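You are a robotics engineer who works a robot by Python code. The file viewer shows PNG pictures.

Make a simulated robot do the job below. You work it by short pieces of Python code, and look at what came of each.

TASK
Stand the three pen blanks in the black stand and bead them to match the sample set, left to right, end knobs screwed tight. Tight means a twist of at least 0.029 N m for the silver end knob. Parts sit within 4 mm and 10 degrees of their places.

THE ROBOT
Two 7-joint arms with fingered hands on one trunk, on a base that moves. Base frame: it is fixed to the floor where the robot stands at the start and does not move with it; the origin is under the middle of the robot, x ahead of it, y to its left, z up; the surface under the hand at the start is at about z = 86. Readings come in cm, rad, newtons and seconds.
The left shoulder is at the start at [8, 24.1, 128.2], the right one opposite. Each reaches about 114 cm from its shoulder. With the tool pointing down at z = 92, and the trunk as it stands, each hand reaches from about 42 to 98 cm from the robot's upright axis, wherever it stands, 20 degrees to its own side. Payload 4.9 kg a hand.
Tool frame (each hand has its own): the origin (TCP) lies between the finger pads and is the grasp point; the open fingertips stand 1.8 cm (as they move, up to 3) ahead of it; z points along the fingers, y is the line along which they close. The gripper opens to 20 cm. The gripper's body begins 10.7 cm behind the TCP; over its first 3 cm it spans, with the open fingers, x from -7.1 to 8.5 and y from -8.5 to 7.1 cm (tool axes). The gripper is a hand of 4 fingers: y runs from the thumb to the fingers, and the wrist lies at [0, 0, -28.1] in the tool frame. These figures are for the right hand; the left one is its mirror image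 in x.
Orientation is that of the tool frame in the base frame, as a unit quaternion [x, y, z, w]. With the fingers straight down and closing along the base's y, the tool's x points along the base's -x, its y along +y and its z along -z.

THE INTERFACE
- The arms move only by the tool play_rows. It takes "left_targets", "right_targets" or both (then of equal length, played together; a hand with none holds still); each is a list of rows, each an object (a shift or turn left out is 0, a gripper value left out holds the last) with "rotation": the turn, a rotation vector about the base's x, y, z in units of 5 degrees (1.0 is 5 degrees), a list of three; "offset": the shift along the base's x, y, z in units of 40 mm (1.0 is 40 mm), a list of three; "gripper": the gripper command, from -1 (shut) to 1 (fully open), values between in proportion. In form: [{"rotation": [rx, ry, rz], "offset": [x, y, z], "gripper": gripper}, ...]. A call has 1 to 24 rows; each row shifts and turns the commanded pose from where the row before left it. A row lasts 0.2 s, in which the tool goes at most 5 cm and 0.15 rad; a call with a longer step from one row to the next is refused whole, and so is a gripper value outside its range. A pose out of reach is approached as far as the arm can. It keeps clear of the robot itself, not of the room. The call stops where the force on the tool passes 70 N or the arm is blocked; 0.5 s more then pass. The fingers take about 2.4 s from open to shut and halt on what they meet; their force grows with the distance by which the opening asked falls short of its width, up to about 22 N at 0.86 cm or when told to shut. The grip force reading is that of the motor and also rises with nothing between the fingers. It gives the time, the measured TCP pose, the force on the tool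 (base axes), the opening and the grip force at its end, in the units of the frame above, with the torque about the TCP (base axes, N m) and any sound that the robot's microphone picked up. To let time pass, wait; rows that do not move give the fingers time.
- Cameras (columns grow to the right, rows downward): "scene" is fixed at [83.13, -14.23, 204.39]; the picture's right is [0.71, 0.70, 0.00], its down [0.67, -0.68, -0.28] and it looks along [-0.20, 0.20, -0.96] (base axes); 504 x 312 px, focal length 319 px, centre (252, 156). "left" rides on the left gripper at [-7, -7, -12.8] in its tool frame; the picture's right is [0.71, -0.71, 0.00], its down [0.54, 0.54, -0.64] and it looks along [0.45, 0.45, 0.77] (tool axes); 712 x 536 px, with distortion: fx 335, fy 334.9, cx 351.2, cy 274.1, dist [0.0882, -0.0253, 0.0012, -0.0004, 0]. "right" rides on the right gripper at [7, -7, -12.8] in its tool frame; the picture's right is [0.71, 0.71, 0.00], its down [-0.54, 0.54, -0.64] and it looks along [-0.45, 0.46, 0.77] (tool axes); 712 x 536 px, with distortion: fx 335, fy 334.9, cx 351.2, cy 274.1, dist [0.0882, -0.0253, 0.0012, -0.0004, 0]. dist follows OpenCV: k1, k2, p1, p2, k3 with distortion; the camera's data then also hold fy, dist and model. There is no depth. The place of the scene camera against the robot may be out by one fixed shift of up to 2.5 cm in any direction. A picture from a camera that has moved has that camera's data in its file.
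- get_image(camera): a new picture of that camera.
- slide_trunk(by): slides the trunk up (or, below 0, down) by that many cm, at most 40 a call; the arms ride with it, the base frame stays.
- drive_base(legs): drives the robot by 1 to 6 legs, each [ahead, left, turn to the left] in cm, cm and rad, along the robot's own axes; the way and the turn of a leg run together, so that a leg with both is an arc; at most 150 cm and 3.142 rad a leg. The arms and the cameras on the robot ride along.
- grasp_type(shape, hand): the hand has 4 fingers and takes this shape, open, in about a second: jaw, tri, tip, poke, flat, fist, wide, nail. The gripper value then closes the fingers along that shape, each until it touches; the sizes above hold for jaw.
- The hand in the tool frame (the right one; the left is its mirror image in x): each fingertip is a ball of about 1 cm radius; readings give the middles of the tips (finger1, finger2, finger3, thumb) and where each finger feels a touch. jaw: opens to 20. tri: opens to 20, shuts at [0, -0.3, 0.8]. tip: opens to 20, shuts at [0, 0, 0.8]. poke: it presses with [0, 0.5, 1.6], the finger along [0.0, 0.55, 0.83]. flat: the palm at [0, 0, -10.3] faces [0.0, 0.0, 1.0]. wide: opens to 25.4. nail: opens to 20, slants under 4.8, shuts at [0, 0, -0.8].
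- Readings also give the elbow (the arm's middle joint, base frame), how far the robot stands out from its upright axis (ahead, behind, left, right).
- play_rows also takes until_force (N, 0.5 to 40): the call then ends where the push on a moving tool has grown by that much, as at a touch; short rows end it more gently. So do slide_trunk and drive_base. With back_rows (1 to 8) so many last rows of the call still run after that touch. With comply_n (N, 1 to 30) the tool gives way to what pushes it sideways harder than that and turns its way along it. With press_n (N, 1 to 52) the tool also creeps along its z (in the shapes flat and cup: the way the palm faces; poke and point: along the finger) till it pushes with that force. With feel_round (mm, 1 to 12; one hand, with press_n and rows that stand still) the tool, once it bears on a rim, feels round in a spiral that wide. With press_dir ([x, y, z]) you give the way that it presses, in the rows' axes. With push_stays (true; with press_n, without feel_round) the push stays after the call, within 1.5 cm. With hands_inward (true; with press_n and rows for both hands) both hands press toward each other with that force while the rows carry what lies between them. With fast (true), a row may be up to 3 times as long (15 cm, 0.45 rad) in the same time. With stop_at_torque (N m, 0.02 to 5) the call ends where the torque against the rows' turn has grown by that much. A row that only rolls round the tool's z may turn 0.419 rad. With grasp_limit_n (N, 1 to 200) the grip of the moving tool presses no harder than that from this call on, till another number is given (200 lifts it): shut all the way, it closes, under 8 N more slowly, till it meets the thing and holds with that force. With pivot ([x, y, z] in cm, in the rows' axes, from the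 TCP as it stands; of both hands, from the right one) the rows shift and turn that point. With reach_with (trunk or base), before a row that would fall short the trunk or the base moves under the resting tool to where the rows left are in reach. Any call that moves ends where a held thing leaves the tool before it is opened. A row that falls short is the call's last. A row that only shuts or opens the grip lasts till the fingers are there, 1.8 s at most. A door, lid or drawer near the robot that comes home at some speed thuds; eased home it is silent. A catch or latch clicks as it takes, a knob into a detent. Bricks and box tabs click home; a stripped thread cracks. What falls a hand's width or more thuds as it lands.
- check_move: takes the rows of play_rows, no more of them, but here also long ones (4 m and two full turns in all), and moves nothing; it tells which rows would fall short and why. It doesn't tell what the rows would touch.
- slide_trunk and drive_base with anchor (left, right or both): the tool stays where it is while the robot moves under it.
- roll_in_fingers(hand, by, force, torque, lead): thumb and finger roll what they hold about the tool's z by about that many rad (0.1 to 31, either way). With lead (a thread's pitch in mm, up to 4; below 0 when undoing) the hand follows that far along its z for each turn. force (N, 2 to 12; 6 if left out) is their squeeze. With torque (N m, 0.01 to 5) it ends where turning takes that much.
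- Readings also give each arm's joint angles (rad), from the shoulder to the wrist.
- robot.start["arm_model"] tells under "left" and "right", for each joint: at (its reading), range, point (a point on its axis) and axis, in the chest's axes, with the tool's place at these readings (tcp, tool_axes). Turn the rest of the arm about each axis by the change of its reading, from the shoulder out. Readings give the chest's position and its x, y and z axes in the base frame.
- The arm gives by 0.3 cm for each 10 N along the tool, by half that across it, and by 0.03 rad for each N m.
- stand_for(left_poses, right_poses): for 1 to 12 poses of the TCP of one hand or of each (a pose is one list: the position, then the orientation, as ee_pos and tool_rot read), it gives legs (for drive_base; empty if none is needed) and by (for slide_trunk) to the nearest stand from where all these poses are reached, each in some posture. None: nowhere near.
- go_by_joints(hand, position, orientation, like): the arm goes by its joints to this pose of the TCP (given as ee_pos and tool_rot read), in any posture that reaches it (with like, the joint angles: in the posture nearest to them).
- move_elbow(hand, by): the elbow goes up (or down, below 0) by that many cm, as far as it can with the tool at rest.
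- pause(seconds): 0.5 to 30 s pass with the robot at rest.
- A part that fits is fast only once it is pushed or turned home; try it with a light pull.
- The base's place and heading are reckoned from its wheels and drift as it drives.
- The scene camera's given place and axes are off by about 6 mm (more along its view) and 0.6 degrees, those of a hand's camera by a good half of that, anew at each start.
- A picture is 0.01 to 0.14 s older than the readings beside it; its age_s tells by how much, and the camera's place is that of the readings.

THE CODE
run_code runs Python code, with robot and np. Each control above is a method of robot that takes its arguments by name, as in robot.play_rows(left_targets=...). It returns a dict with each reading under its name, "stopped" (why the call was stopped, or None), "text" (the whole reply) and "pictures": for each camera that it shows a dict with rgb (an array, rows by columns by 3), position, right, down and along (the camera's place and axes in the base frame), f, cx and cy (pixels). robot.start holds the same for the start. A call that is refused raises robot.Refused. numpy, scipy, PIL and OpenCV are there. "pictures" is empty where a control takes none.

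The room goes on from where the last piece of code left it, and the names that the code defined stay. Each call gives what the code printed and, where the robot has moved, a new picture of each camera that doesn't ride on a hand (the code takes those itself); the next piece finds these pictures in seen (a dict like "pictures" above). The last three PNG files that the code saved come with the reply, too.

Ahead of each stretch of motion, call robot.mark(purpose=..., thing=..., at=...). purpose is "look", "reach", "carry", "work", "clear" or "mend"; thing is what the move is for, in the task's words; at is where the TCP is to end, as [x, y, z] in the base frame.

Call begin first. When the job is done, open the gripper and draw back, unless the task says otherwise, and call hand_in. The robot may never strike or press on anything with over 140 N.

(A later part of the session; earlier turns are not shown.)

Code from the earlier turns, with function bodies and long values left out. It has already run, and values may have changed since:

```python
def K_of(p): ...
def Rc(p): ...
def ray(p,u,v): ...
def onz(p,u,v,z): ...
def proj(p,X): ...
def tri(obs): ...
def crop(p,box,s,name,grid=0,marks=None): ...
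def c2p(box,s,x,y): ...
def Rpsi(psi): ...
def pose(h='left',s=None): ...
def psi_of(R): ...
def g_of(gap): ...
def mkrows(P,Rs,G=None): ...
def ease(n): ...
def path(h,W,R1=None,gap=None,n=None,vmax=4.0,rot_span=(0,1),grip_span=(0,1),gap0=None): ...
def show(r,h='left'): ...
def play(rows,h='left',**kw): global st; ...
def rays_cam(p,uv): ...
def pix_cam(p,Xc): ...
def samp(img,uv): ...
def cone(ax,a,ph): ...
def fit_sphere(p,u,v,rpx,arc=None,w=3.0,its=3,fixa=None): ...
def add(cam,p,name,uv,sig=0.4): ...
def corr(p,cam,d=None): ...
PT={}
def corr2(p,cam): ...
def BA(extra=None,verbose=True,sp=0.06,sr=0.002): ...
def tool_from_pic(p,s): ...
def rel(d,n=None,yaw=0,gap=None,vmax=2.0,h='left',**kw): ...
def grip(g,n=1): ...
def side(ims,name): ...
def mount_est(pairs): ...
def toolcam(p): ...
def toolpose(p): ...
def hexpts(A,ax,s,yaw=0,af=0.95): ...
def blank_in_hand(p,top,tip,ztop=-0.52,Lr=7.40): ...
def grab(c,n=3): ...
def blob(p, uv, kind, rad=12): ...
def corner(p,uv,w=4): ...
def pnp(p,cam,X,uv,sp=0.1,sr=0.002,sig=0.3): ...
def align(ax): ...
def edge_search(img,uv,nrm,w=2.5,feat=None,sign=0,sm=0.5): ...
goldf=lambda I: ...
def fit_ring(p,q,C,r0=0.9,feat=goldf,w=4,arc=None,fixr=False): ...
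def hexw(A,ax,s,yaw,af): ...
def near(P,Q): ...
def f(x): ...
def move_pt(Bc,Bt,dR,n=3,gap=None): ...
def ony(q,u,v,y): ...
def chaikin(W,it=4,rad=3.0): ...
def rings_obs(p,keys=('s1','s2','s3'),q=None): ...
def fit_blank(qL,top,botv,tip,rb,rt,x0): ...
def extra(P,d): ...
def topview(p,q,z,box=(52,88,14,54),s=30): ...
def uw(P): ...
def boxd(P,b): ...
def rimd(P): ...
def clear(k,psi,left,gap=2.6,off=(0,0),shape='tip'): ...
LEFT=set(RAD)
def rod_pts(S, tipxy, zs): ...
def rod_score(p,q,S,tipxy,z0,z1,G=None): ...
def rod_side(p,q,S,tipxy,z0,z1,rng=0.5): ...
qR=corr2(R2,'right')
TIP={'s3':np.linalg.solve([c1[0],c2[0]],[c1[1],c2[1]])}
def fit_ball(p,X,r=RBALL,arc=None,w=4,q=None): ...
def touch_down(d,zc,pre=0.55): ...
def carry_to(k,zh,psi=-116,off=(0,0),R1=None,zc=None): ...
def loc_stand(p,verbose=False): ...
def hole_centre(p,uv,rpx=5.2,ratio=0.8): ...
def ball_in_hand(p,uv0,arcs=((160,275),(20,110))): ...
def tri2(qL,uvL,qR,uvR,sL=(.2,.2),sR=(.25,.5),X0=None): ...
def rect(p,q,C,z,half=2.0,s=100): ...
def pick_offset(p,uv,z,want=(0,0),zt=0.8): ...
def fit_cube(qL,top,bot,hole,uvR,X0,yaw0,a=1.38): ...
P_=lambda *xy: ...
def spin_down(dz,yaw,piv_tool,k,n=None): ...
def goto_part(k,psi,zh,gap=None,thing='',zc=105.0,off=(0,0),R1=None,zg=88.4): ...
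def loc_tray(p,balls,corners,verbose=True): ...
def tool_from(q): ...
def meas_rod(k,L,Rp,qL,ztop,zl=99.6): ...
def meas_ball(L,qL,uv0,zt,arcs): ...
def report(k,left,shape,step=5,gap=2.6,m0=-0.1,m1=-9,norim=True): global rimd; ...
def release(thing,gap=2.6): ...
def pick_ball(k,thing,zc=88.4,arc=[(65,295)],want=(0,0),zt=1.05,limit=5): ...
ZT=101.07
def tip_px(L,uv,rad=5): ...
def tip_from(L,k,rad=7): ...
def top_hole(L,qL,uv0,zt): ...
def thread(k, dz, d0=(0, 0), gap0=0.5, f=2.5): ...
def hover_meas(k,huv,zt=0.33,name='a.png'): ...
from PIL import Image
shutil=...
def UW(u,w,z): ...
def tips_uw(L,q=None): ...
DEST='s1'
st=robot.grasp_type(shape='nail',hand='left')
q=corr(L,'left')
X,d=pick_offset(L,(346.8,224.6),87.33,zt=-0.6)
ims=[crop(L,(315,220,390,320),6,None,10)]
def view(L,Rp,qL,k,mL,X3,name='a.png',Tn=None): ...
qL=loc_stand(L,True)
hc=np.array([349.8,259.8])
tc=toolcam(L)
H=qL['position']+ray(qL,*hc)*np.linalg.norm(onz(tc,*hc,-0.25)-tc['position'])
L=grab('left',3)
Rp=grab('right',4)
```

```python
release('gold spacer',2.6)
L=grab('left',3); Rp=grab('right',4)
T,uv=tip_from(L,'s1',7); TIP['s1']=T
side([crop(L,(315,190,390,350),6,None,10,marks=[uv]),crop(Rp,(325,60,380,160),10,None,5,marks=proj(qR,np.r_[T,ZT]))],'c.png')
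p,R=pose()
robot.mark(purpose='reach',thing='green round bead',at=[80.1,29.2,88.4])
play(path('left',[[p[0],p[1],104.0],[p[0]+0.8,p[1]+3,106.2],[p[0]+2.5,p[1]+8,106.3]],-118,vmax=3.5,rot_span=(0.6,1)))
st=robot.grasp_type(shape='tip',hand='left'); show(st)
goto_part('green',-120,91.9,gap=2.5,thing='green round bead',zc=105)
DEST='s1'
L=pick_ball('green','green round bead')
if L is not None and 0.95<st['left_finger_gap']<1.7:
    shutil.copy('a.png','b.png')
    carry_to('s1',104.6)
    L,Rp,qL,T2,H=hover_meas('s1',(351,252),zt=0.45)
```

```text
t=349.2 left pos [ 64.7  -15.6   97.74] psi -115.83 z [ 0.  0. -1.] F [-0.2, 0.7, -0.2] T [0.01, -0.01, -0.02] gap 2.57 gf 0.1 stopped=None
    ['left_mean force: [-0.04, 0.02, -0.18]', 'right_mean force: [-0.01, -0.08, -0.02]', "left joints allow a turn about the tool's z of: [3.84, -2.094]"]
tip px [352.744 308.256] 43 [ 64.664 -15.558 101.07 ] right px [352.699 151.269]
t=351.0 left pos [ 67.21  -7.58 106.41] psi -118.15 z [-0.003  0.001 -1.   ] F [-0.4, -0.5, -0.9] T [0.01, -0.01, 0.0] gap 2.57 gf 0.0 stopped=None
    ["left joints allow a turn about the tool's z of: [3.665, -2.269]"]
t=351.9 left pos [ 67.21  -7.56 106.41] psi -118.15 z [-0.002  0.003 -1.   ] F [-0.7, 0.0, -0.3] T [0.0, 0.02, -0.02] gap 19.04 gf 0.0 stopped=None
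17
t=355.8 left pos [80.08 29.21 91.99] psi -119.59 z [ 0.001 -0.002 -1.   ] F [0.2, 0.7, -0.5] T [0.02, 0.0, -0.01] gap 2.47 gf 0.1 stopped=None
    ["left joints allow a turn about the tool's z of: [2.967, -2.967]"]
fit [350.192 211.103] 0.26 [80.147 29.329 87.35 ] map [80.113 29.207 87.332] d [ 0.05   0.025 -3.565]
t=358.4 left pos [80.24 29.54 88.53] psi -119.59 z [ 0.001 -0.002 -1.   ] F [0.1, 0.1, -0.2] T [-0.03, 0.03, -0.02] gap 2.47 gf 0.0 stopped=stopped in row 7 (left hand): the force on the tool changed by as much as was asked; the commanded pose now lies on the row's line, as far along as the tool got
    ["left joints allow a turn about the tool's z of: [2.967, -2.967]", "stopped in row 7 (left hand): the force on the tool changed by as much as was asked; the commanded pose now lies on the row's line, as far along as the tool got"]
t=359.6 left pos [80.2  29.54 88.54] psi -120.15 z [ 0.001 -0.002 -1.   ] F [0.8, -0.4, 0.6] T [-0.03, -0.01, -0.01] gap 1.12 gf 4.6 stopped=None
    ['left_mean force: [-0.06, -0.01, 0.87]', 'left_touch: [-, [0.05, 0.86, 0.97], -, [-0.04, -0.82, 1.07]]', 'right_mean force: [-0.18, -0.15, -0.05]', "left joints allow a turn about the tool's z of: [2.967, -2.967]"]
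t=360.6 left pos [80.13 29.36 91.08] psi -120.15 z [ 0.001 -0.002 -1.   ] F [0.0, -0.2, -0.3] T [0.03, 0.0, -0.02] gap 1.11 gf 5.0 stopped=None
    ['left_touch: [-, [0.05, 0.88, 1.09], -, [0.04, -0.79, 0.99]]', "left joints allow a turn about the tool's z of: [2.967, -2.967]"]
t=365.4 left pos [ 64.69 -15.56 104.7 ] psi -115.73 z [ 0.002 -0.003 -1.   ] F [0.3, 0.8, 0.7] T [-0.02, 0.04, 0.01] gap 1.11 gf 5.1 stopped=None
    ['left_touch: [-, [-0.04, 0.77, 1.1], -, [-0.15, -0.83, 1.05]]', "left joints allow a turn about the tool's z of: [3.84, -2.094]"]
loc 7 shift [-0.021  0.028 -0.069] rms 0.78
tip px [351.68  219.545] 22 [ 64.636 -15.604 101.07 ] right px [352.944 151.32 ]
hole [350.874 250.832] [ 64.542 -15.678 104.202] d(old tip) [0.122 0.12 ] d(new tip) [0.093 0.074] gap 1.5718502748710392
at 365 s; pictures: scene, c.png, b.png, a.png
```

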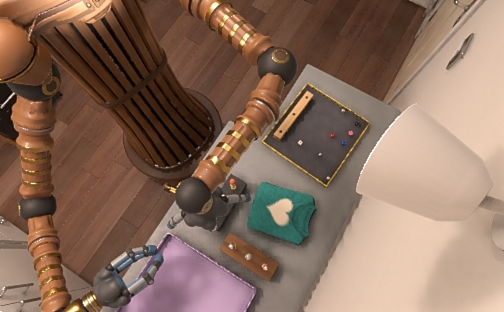

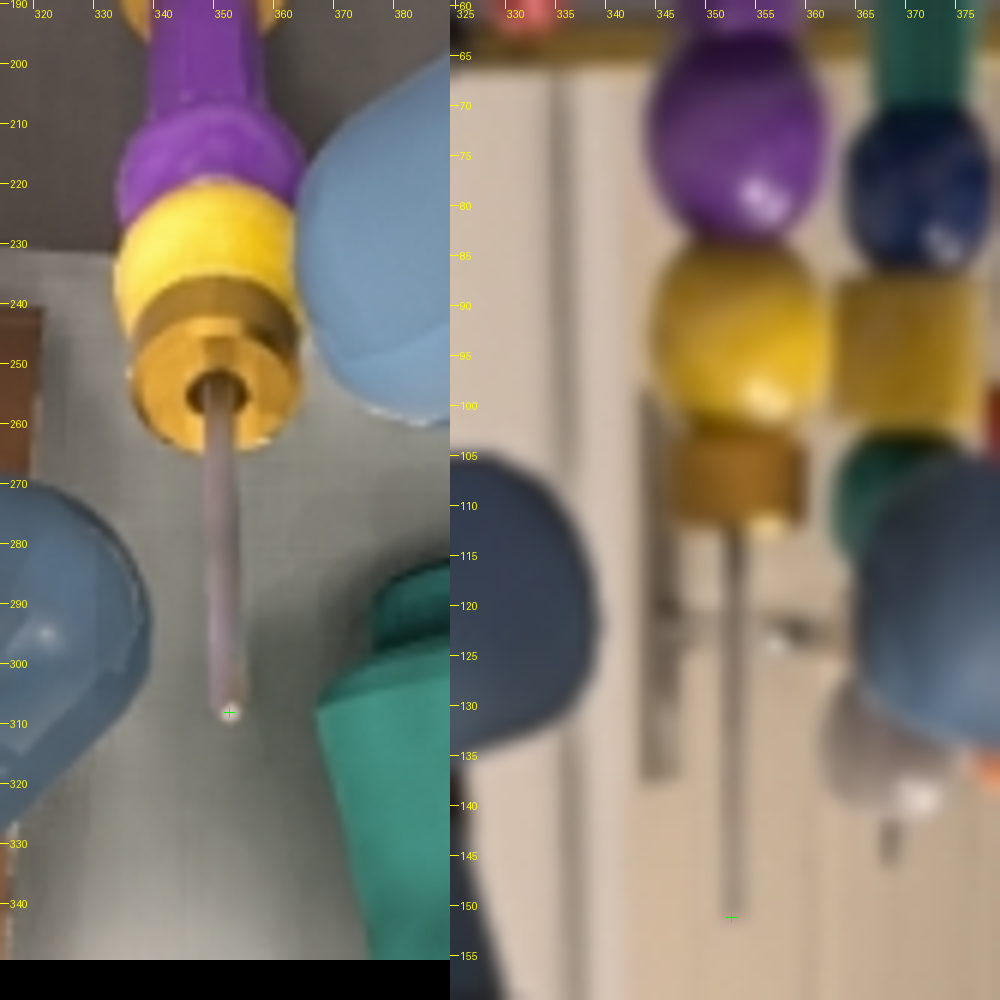

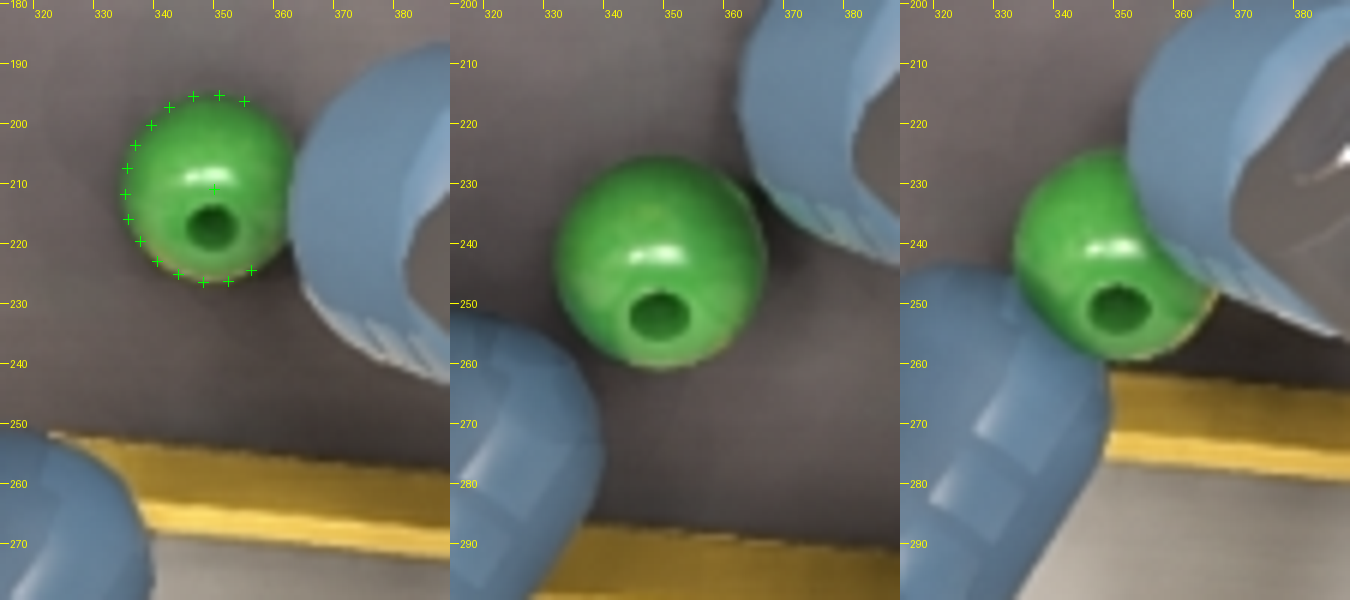

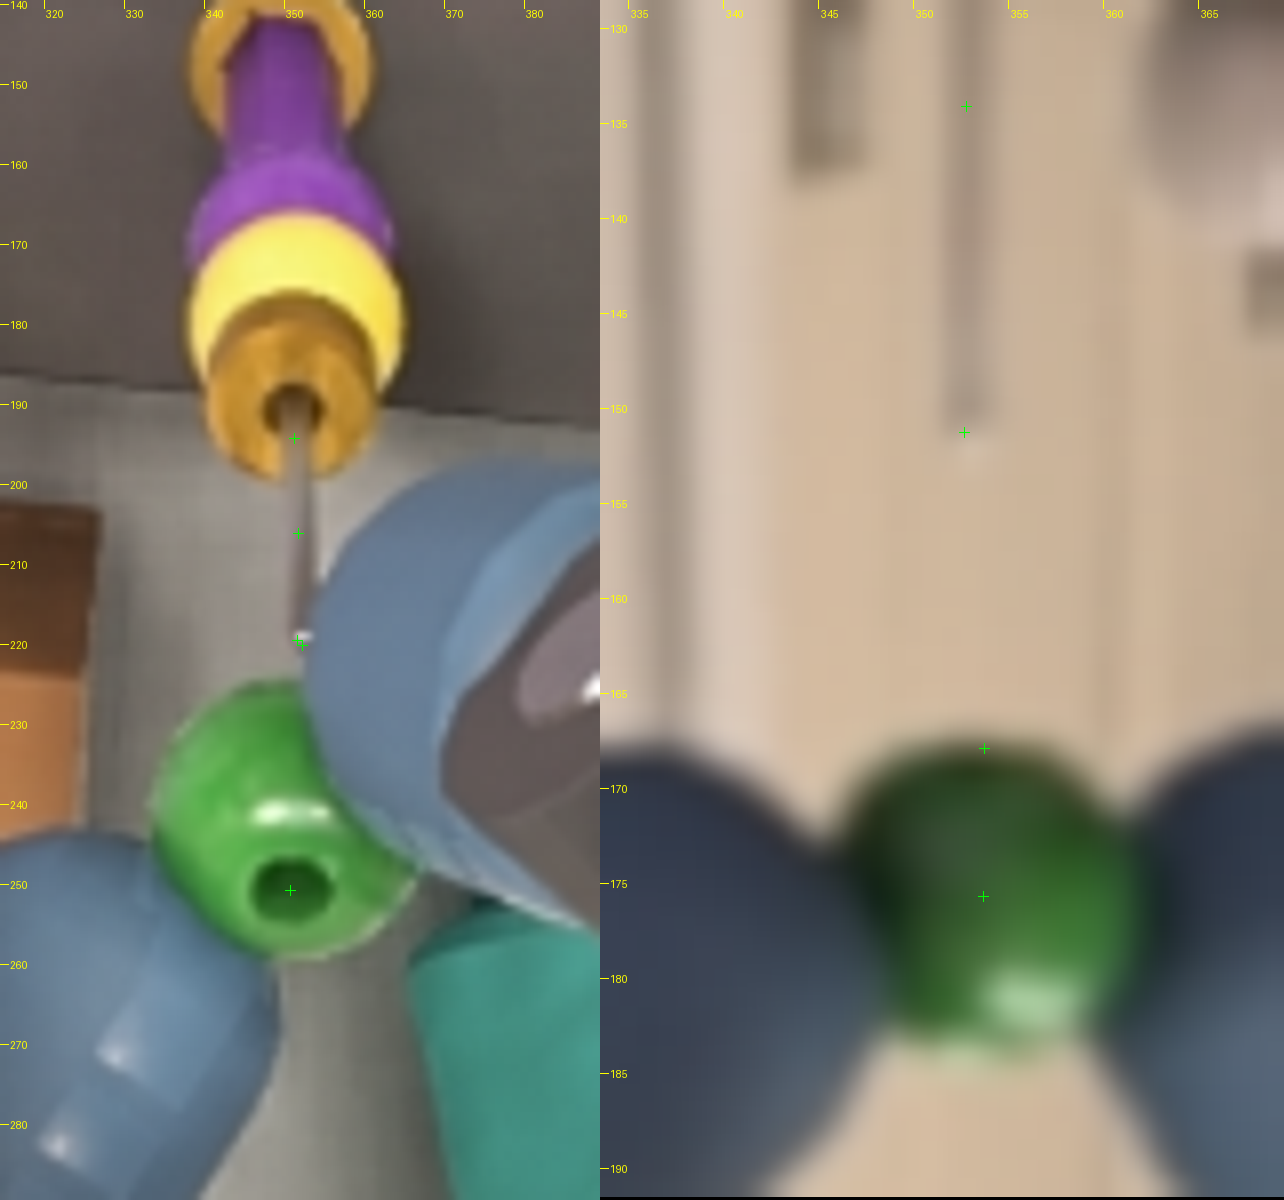

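```python
robot.mark(purpose='carry',thing='green round bead',at=[64.75,-15.5,100.0])
thread('s1',4.7,(0.05,0.10),gap0=1.53)
L=grab('left',3); Rp=grab('right',4)
side([crop(L,(315,190,390,350),6,None,10),crop(Rp,(325,70,380,170),10,None,5)],'a.png')
for psi in (-90.5,-180.5): print(psi,clear('wcube',psi,LEFT,gap=2.4))
```

```text
t=368.3 left pos [ 64.67 -15.58  99.97] psi -115.73 z [ 0.002 -0.003 -1.   ] F [0.7, 0.1, -0.9] T [-0.04, -0.02, -0.01] gap 1.08 gf 5.1 stopped=None
    ['left_touch: [-, [0.06, 0.77, 1.09], -, [-0.06, -0.78, 0.99]]', "left joints allow a turn about the tool's z of: [3.84, -2.094]"]
-90.5 [(3.5, 'rack'), (2.4, 'rim')]
-180.5 [(4.7, 'rim'), (-1.2, 'rim')]
at 368 s; pictures: scene, a.png
```

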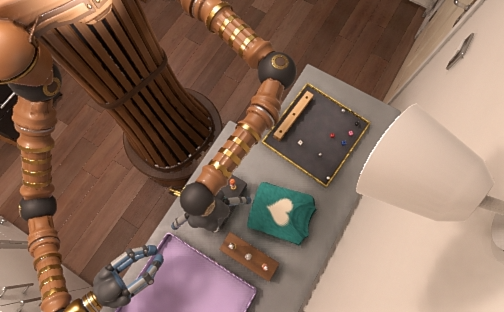

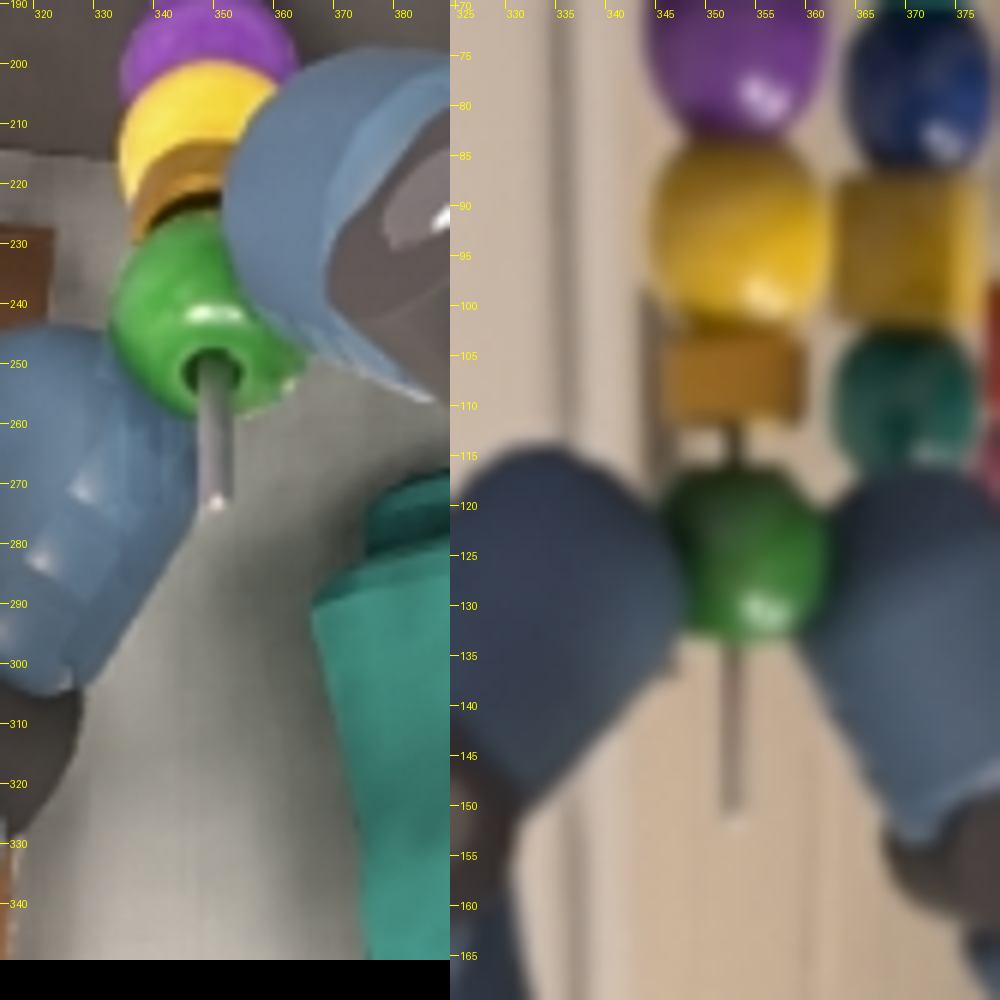

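```python
release('green round bead',2.6)
L=grab('left',3); Rp=grab('right',4)
T,uv=tip_from(L,'s1',7); TIP['s1']=T
side([crop(L,(315,190,390,350),6,None,10,marks=[uv]),crop(Rp,(325,70,380,170),10,None,5,marks=proj(qR,np.r_[T,ZT]))],'c.png')
PT['wcube'][:2]=[66.85,26.78]
goto_part('wcube',-90.5,92.0,gap=2.4,thing='white cube')
L=grab('left',3); q=corr(L,'left')
crop(L,(310,170,400,260),8,'a.png',10,marks=proj(q,np.r_[PT['wcube'][:2],87.95]))
```

```text
t=369.7 left pos [ 64.67 -15.59  99.96] psi -115.58 z [ 0.002 -0.003 -1.   ] F [0.5, -0.7, 1.4] T [-0.03, -0.01, 0.02] gap 2.6 gf 0.0 stopped=None
    ['left_mean force: [0.0, -0.08, -0.04]', 'right_mean force: [0.08, -0.08, 0.26]', "left joints allow a turn about the tool's z of: [3.84, -2.094]"]
tip px [351.834 273.445] 41 [ 64.582 -15.559 101.07 ] right px [353.515 151.279]
19
t=374.6 left pos [66.74 26.74 92.07] psi -90.49 z [-0.003 -0.003 -1.   ] F [-0.3, -1.1, 0.6] T [0.0, -0.01, -0.01] gap 2.4 gf 0.1 stopped=None
    ["left joints allow a turn about the tool's z of: [3.84, -2.269]"]
at 375 s; pictures: scene, c.png, a.png
```

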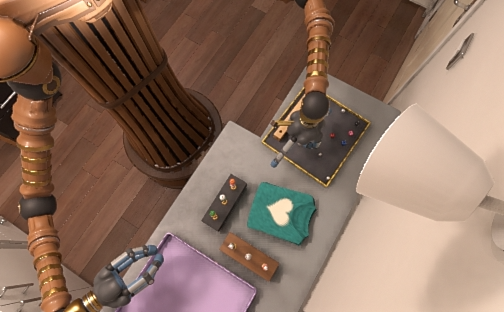

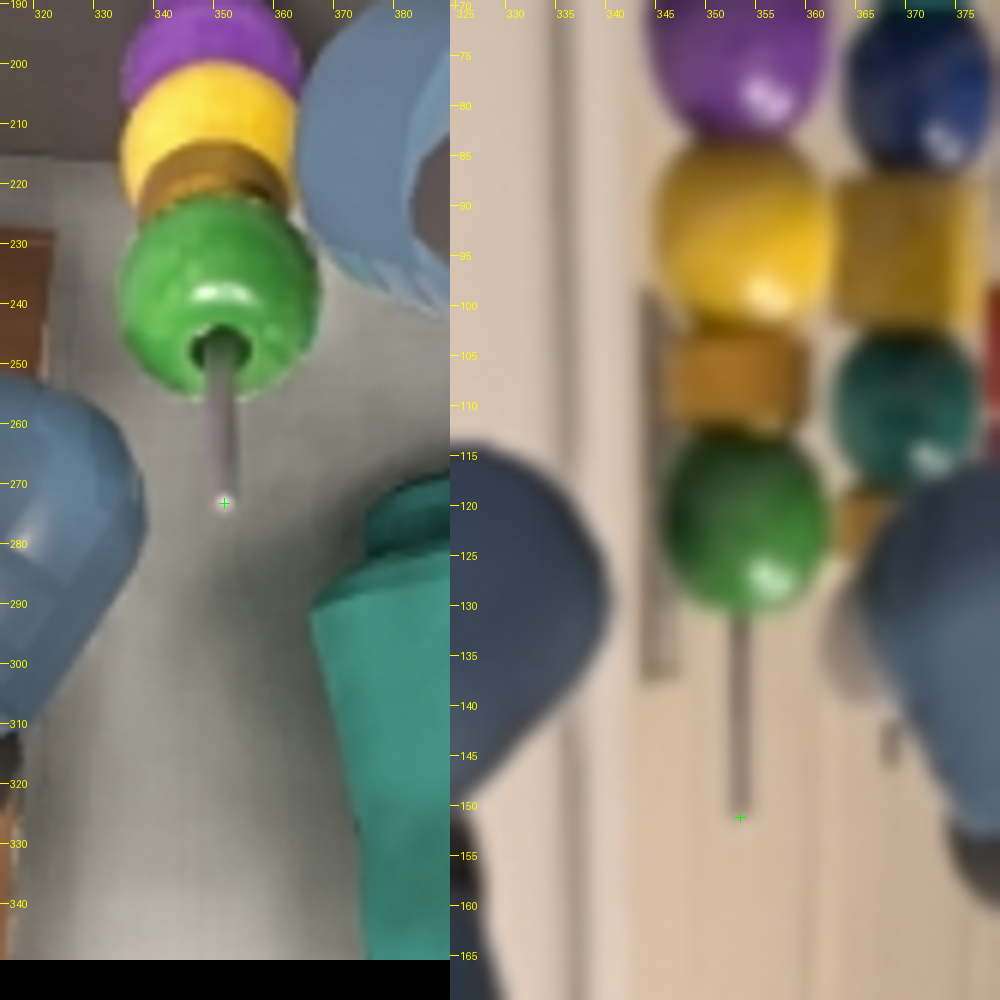

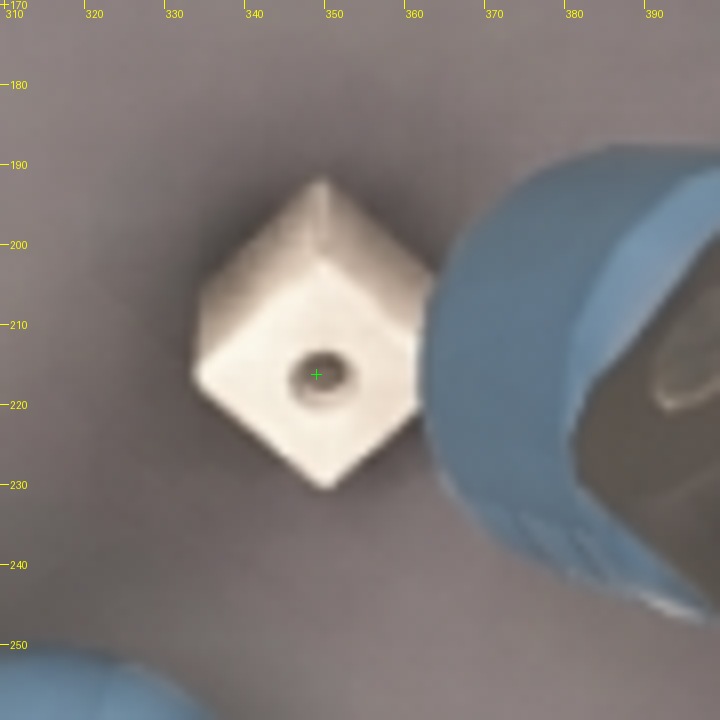

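```python
X,d=pick_offset(L,(349.9,217),87.95,zt=0.45); print(X,d)
d[1]-=0.08
touch_down(d,88.4); L=grab('left'); ims=[crop(L,(315,200,390,300),6,None,10)]
if st['left_ee_pos'][2]<88.7:
    play(grip(-1),grasp_limit_n=6)
    robot.mark(purpose='carry',thing='white cube',at=[*map(float,TIP['s1']),101.3])
    play([{'offset':[0,0,0.9/4]}]*3); L=grab('left'); ims.append(crop(L,(315,200,390,300),6,None,10)); LEFT.discard('wcube')
    side(ims,'b.png')
    if 0.6<st['left_finger_gap']<1.3:
        carry_to('s1',104.6)
        L=grab('left',4); Rp=grab('right',8); qL=loc_stand(L,True)
        hc=np.array([351.5,250.5]); tc=toolcam(L); H=qL['position']+ray(qL,*hc)*np.linalg.norm(onz(tc,*hc,0.5)-tc['position'])
        print(H,TIP['s1']-H[:2])
        view(L,Rp,qL,'s1',[hc],[H,H-[0,0,1.38]])
```

```text
[66.85  26.846 87.95 ] [ 0.108  0.116 -3.677]
t=377.2 left pos [66.88 26.81 88.46] psi -90.49 z [-0.003 -0.003 -1.   ] F [-0.6, 0.2, -0.5] T [-0.01, -0.03, -0.01] gap 2.42 gf 0.0 stopped=stopped in row 7 (left hand): the force on the tool changed by as much as was asked; the commanded pose now lies on the row's line, as far along as the tool got
    ["left joints allow a turn about the tool's z of: [3.84, -2.269]", "stopped in row 7 (left hand): the force on the tool changed by as much as was asked; the commanded pose now lies on the row's line, as far along as the tool got"]
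t=378.6 left pos [66.87 26.82 88.45] psi -90.49 z [-0.003 -0.003 -1.   ] F [-0.5, -0.7, 0.1] T [-0.02, 0.01, 0.01] gap 1.09 gf 6.3 stopped=None
    ['left_mean force: [0.34, -0.04, 0.83]', 'left_touch: [-, [0.02, 0.69, 0.8], -, [0.01, -0.68, 0.81]]', 'right_mean force: [0.1, 0.06, 0.31]', "left joints allow a turn about the tool's z of: [3.84, -2.269]"]
t=379.5 left pos [67.05 26.67 91.05] psi -90.49 z [-0.001 -0.001 -1.   ] F [0.1, 0.2, 0.5] T [0.02, -0.02, 0.01] gap 1.08 gf 5.5 stopped=None
    ['left_touch: [-, [-0.02, 0.7, 0.82], -, [-0.01, -0.64, 0.84]]', "left joints allow a turn about the tool's z of: [3.84, -2.269]"]
t=384.4 left pos [ 64.55 -15.45 104.74] psi -115.99 z [-0.     0.004 -1.   ] F [-0.3, -0.8, -1.0] T [0.0, 0.02, 0.03] gap 1.13 gf 5.7 stopped=None
    ['left_touch: [-, [-0.02, 0.65, 0.82], -, [0.08, -0.78, 0.86]]', "left joints allow a turn about the tool's z of: [3.84, -2.094]"]
loc 7 shift [-0.058  0.013  0.026] rms 0.54
[ 64.338 -15.491 104.132] [ 0.244 -0.068]
at 384 s; pictures: scene, b.png, a.png
```

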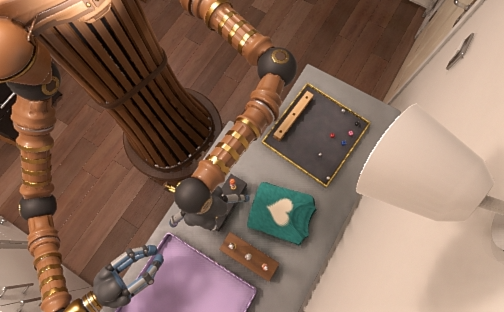

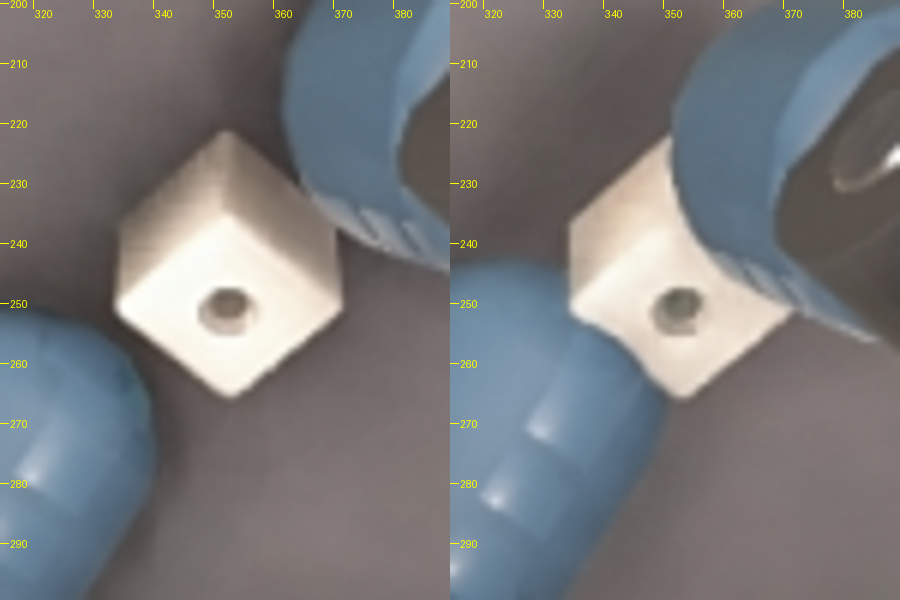

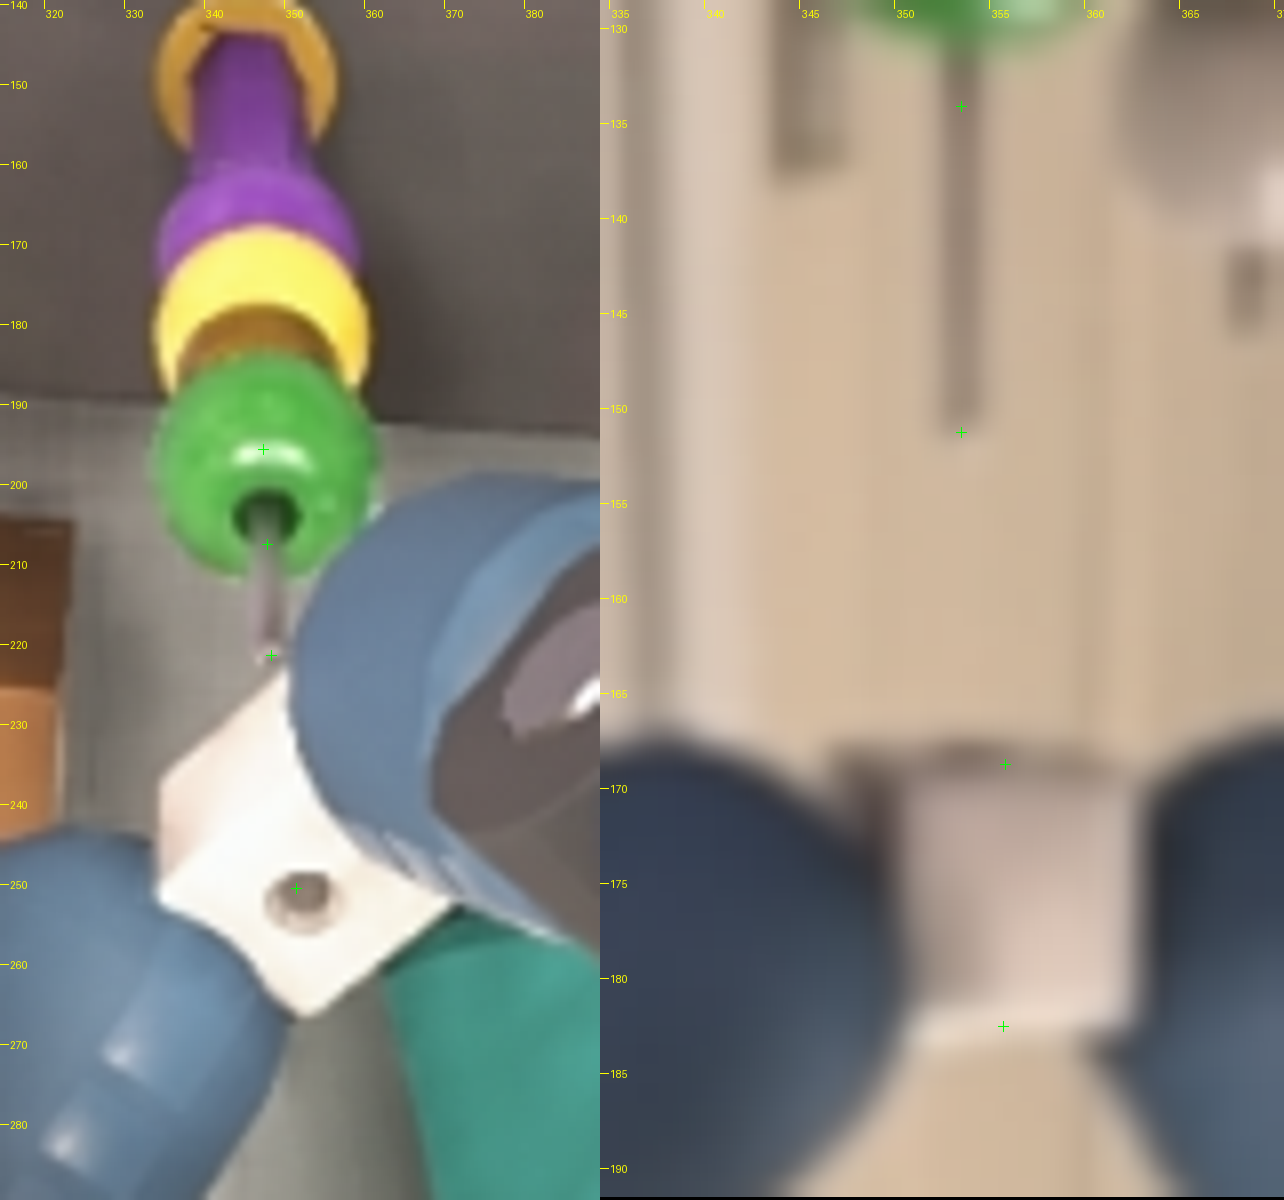

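```python
robot.mark(purpose='carry',thing='white cube',at=[64.7,-15.6,101.4])
piv=onz(tc,352.5,252.2,0.5); print(piv)
thread('s1',2.5,(0.15,-0.15),gap0=1.6)
L=grab('left',3); Rp=grab('right',4)
side([crop(L,(315,190,390,290),8,None,10),crop(Rp,(325,110,380,180),11,None,5)],'b.png')
if st['stopped'] is None:
    play(spin_down(0.8,-165.8-psi_of(pose()[1]),np.array([piv[0],piv[1],0.5]),'s1'),until_force=5)
    L=grab('left',3); Rp=grab('right',4)
    side([crop(L,(315,190,390,290),8,None,10),crop(Rp,(325,110,380,180),11,None,5)],'a.png')
```

```text
[ 0.099 -0.079  0.5  ]
t=386.3 left pos [ 64.68 -15.39 102.2 ] psi -115.99 z [-0.     0.004 -1.   ] F [0.6, -0.2, 0.3] T [-0.01, -0.02, 0.01] gap 1.05 gf 5.8 stopped=None
    ['left_touch: [-, [0.08, 0.8, 0.77], -, [-0.02, -0.7, 0.76]]', "left joints allow a turn about the tool's z of: [3.84, -2.094]"]
t=388.2 left pos [ 64.5  -15.66 101.29] psi -166.22 z [-0.     0.002 -1.   ] F [0.0, 0.2, -0.6] T [0.04, 0.01, 0.02] gap 1.05 gf 5.9 stopped=None
    ['left_touch: [-, [0.01, 0.65, 0.89], -, [-0.01, -0.66, 0.76]]', "left joints allow a turn about the tool's z of: [2.967, -2.967]"]
at 388 s; pictures: scene, b.png, a.png
```

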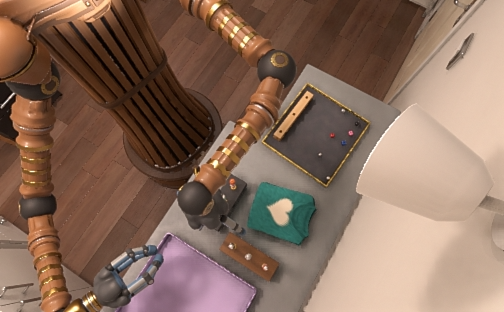

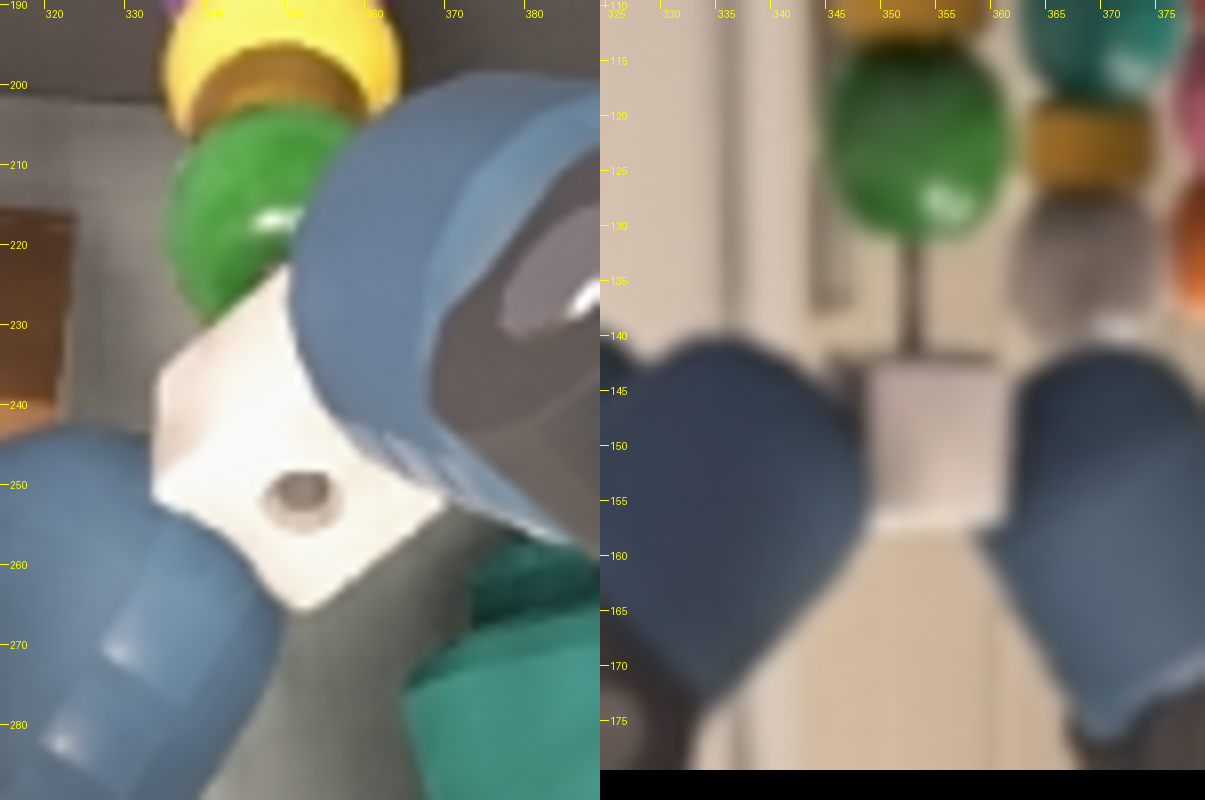

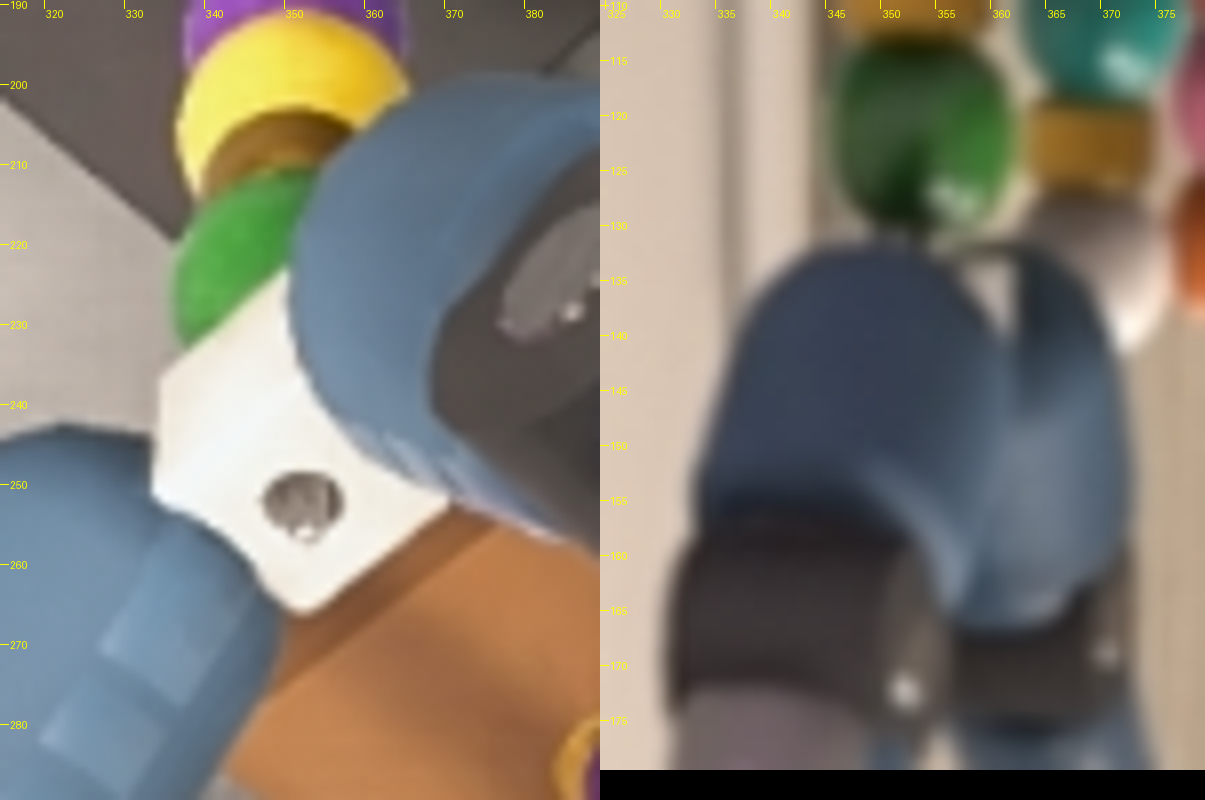

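```python
release('white cube',2.5)
L=grab('left',3); Lc=L
crop(L,(315,190,390,290),8,'b.png',10)
goto_part('knobA',-135,92.0,gap=2.4,thing='silver end knob')
L=grab('left',4); L81=L; q=corr(L,'left'); Rp=grab('right',8); Rp81=Rp
Image.fromarray(L['rgb']).resize((1424,1072)).save('c.png')
side([crop(L,(320,175,385,250),12,None,10,marks=proj(q,np.array([np.r_[PT['knobA'][:2],z] for z in (86.6,88.25)]))),crop(Rp,(110,60,400,175),3,None,10)],'a.png')
```

```text
t=389.7 left pos [ 64.51 -15.66 101.33] psi -166.11 z [-0.     0.002 -1.   ] F [0.8, -0.2, -0.4] T [0.01, 0.01, 0.0] gap 2.46 gf 0.0 stopped=None
    ['left_mean force: [-0.07, 0.39, -0.09]', 'right_mean force: [0.14, 0.22, -0.01]', "left joints allow a turn about the tool's z of: [2.967, -2.967]"]
19
t=394.0 left pos [75.39 28.83 92.01] psi -134.97 z [-0.001 -0.003 -1.   ] F [0.0, -0.7, -0.6] T [-0.02, 0.03, 0.03] gap 2.37 gf 0.1 stopped=None
    ["left joints allow a turn about the tool's z of: [2.793, -3.142]"]
at 394 s; pictures: scene, b.png, c.png, a.png
```

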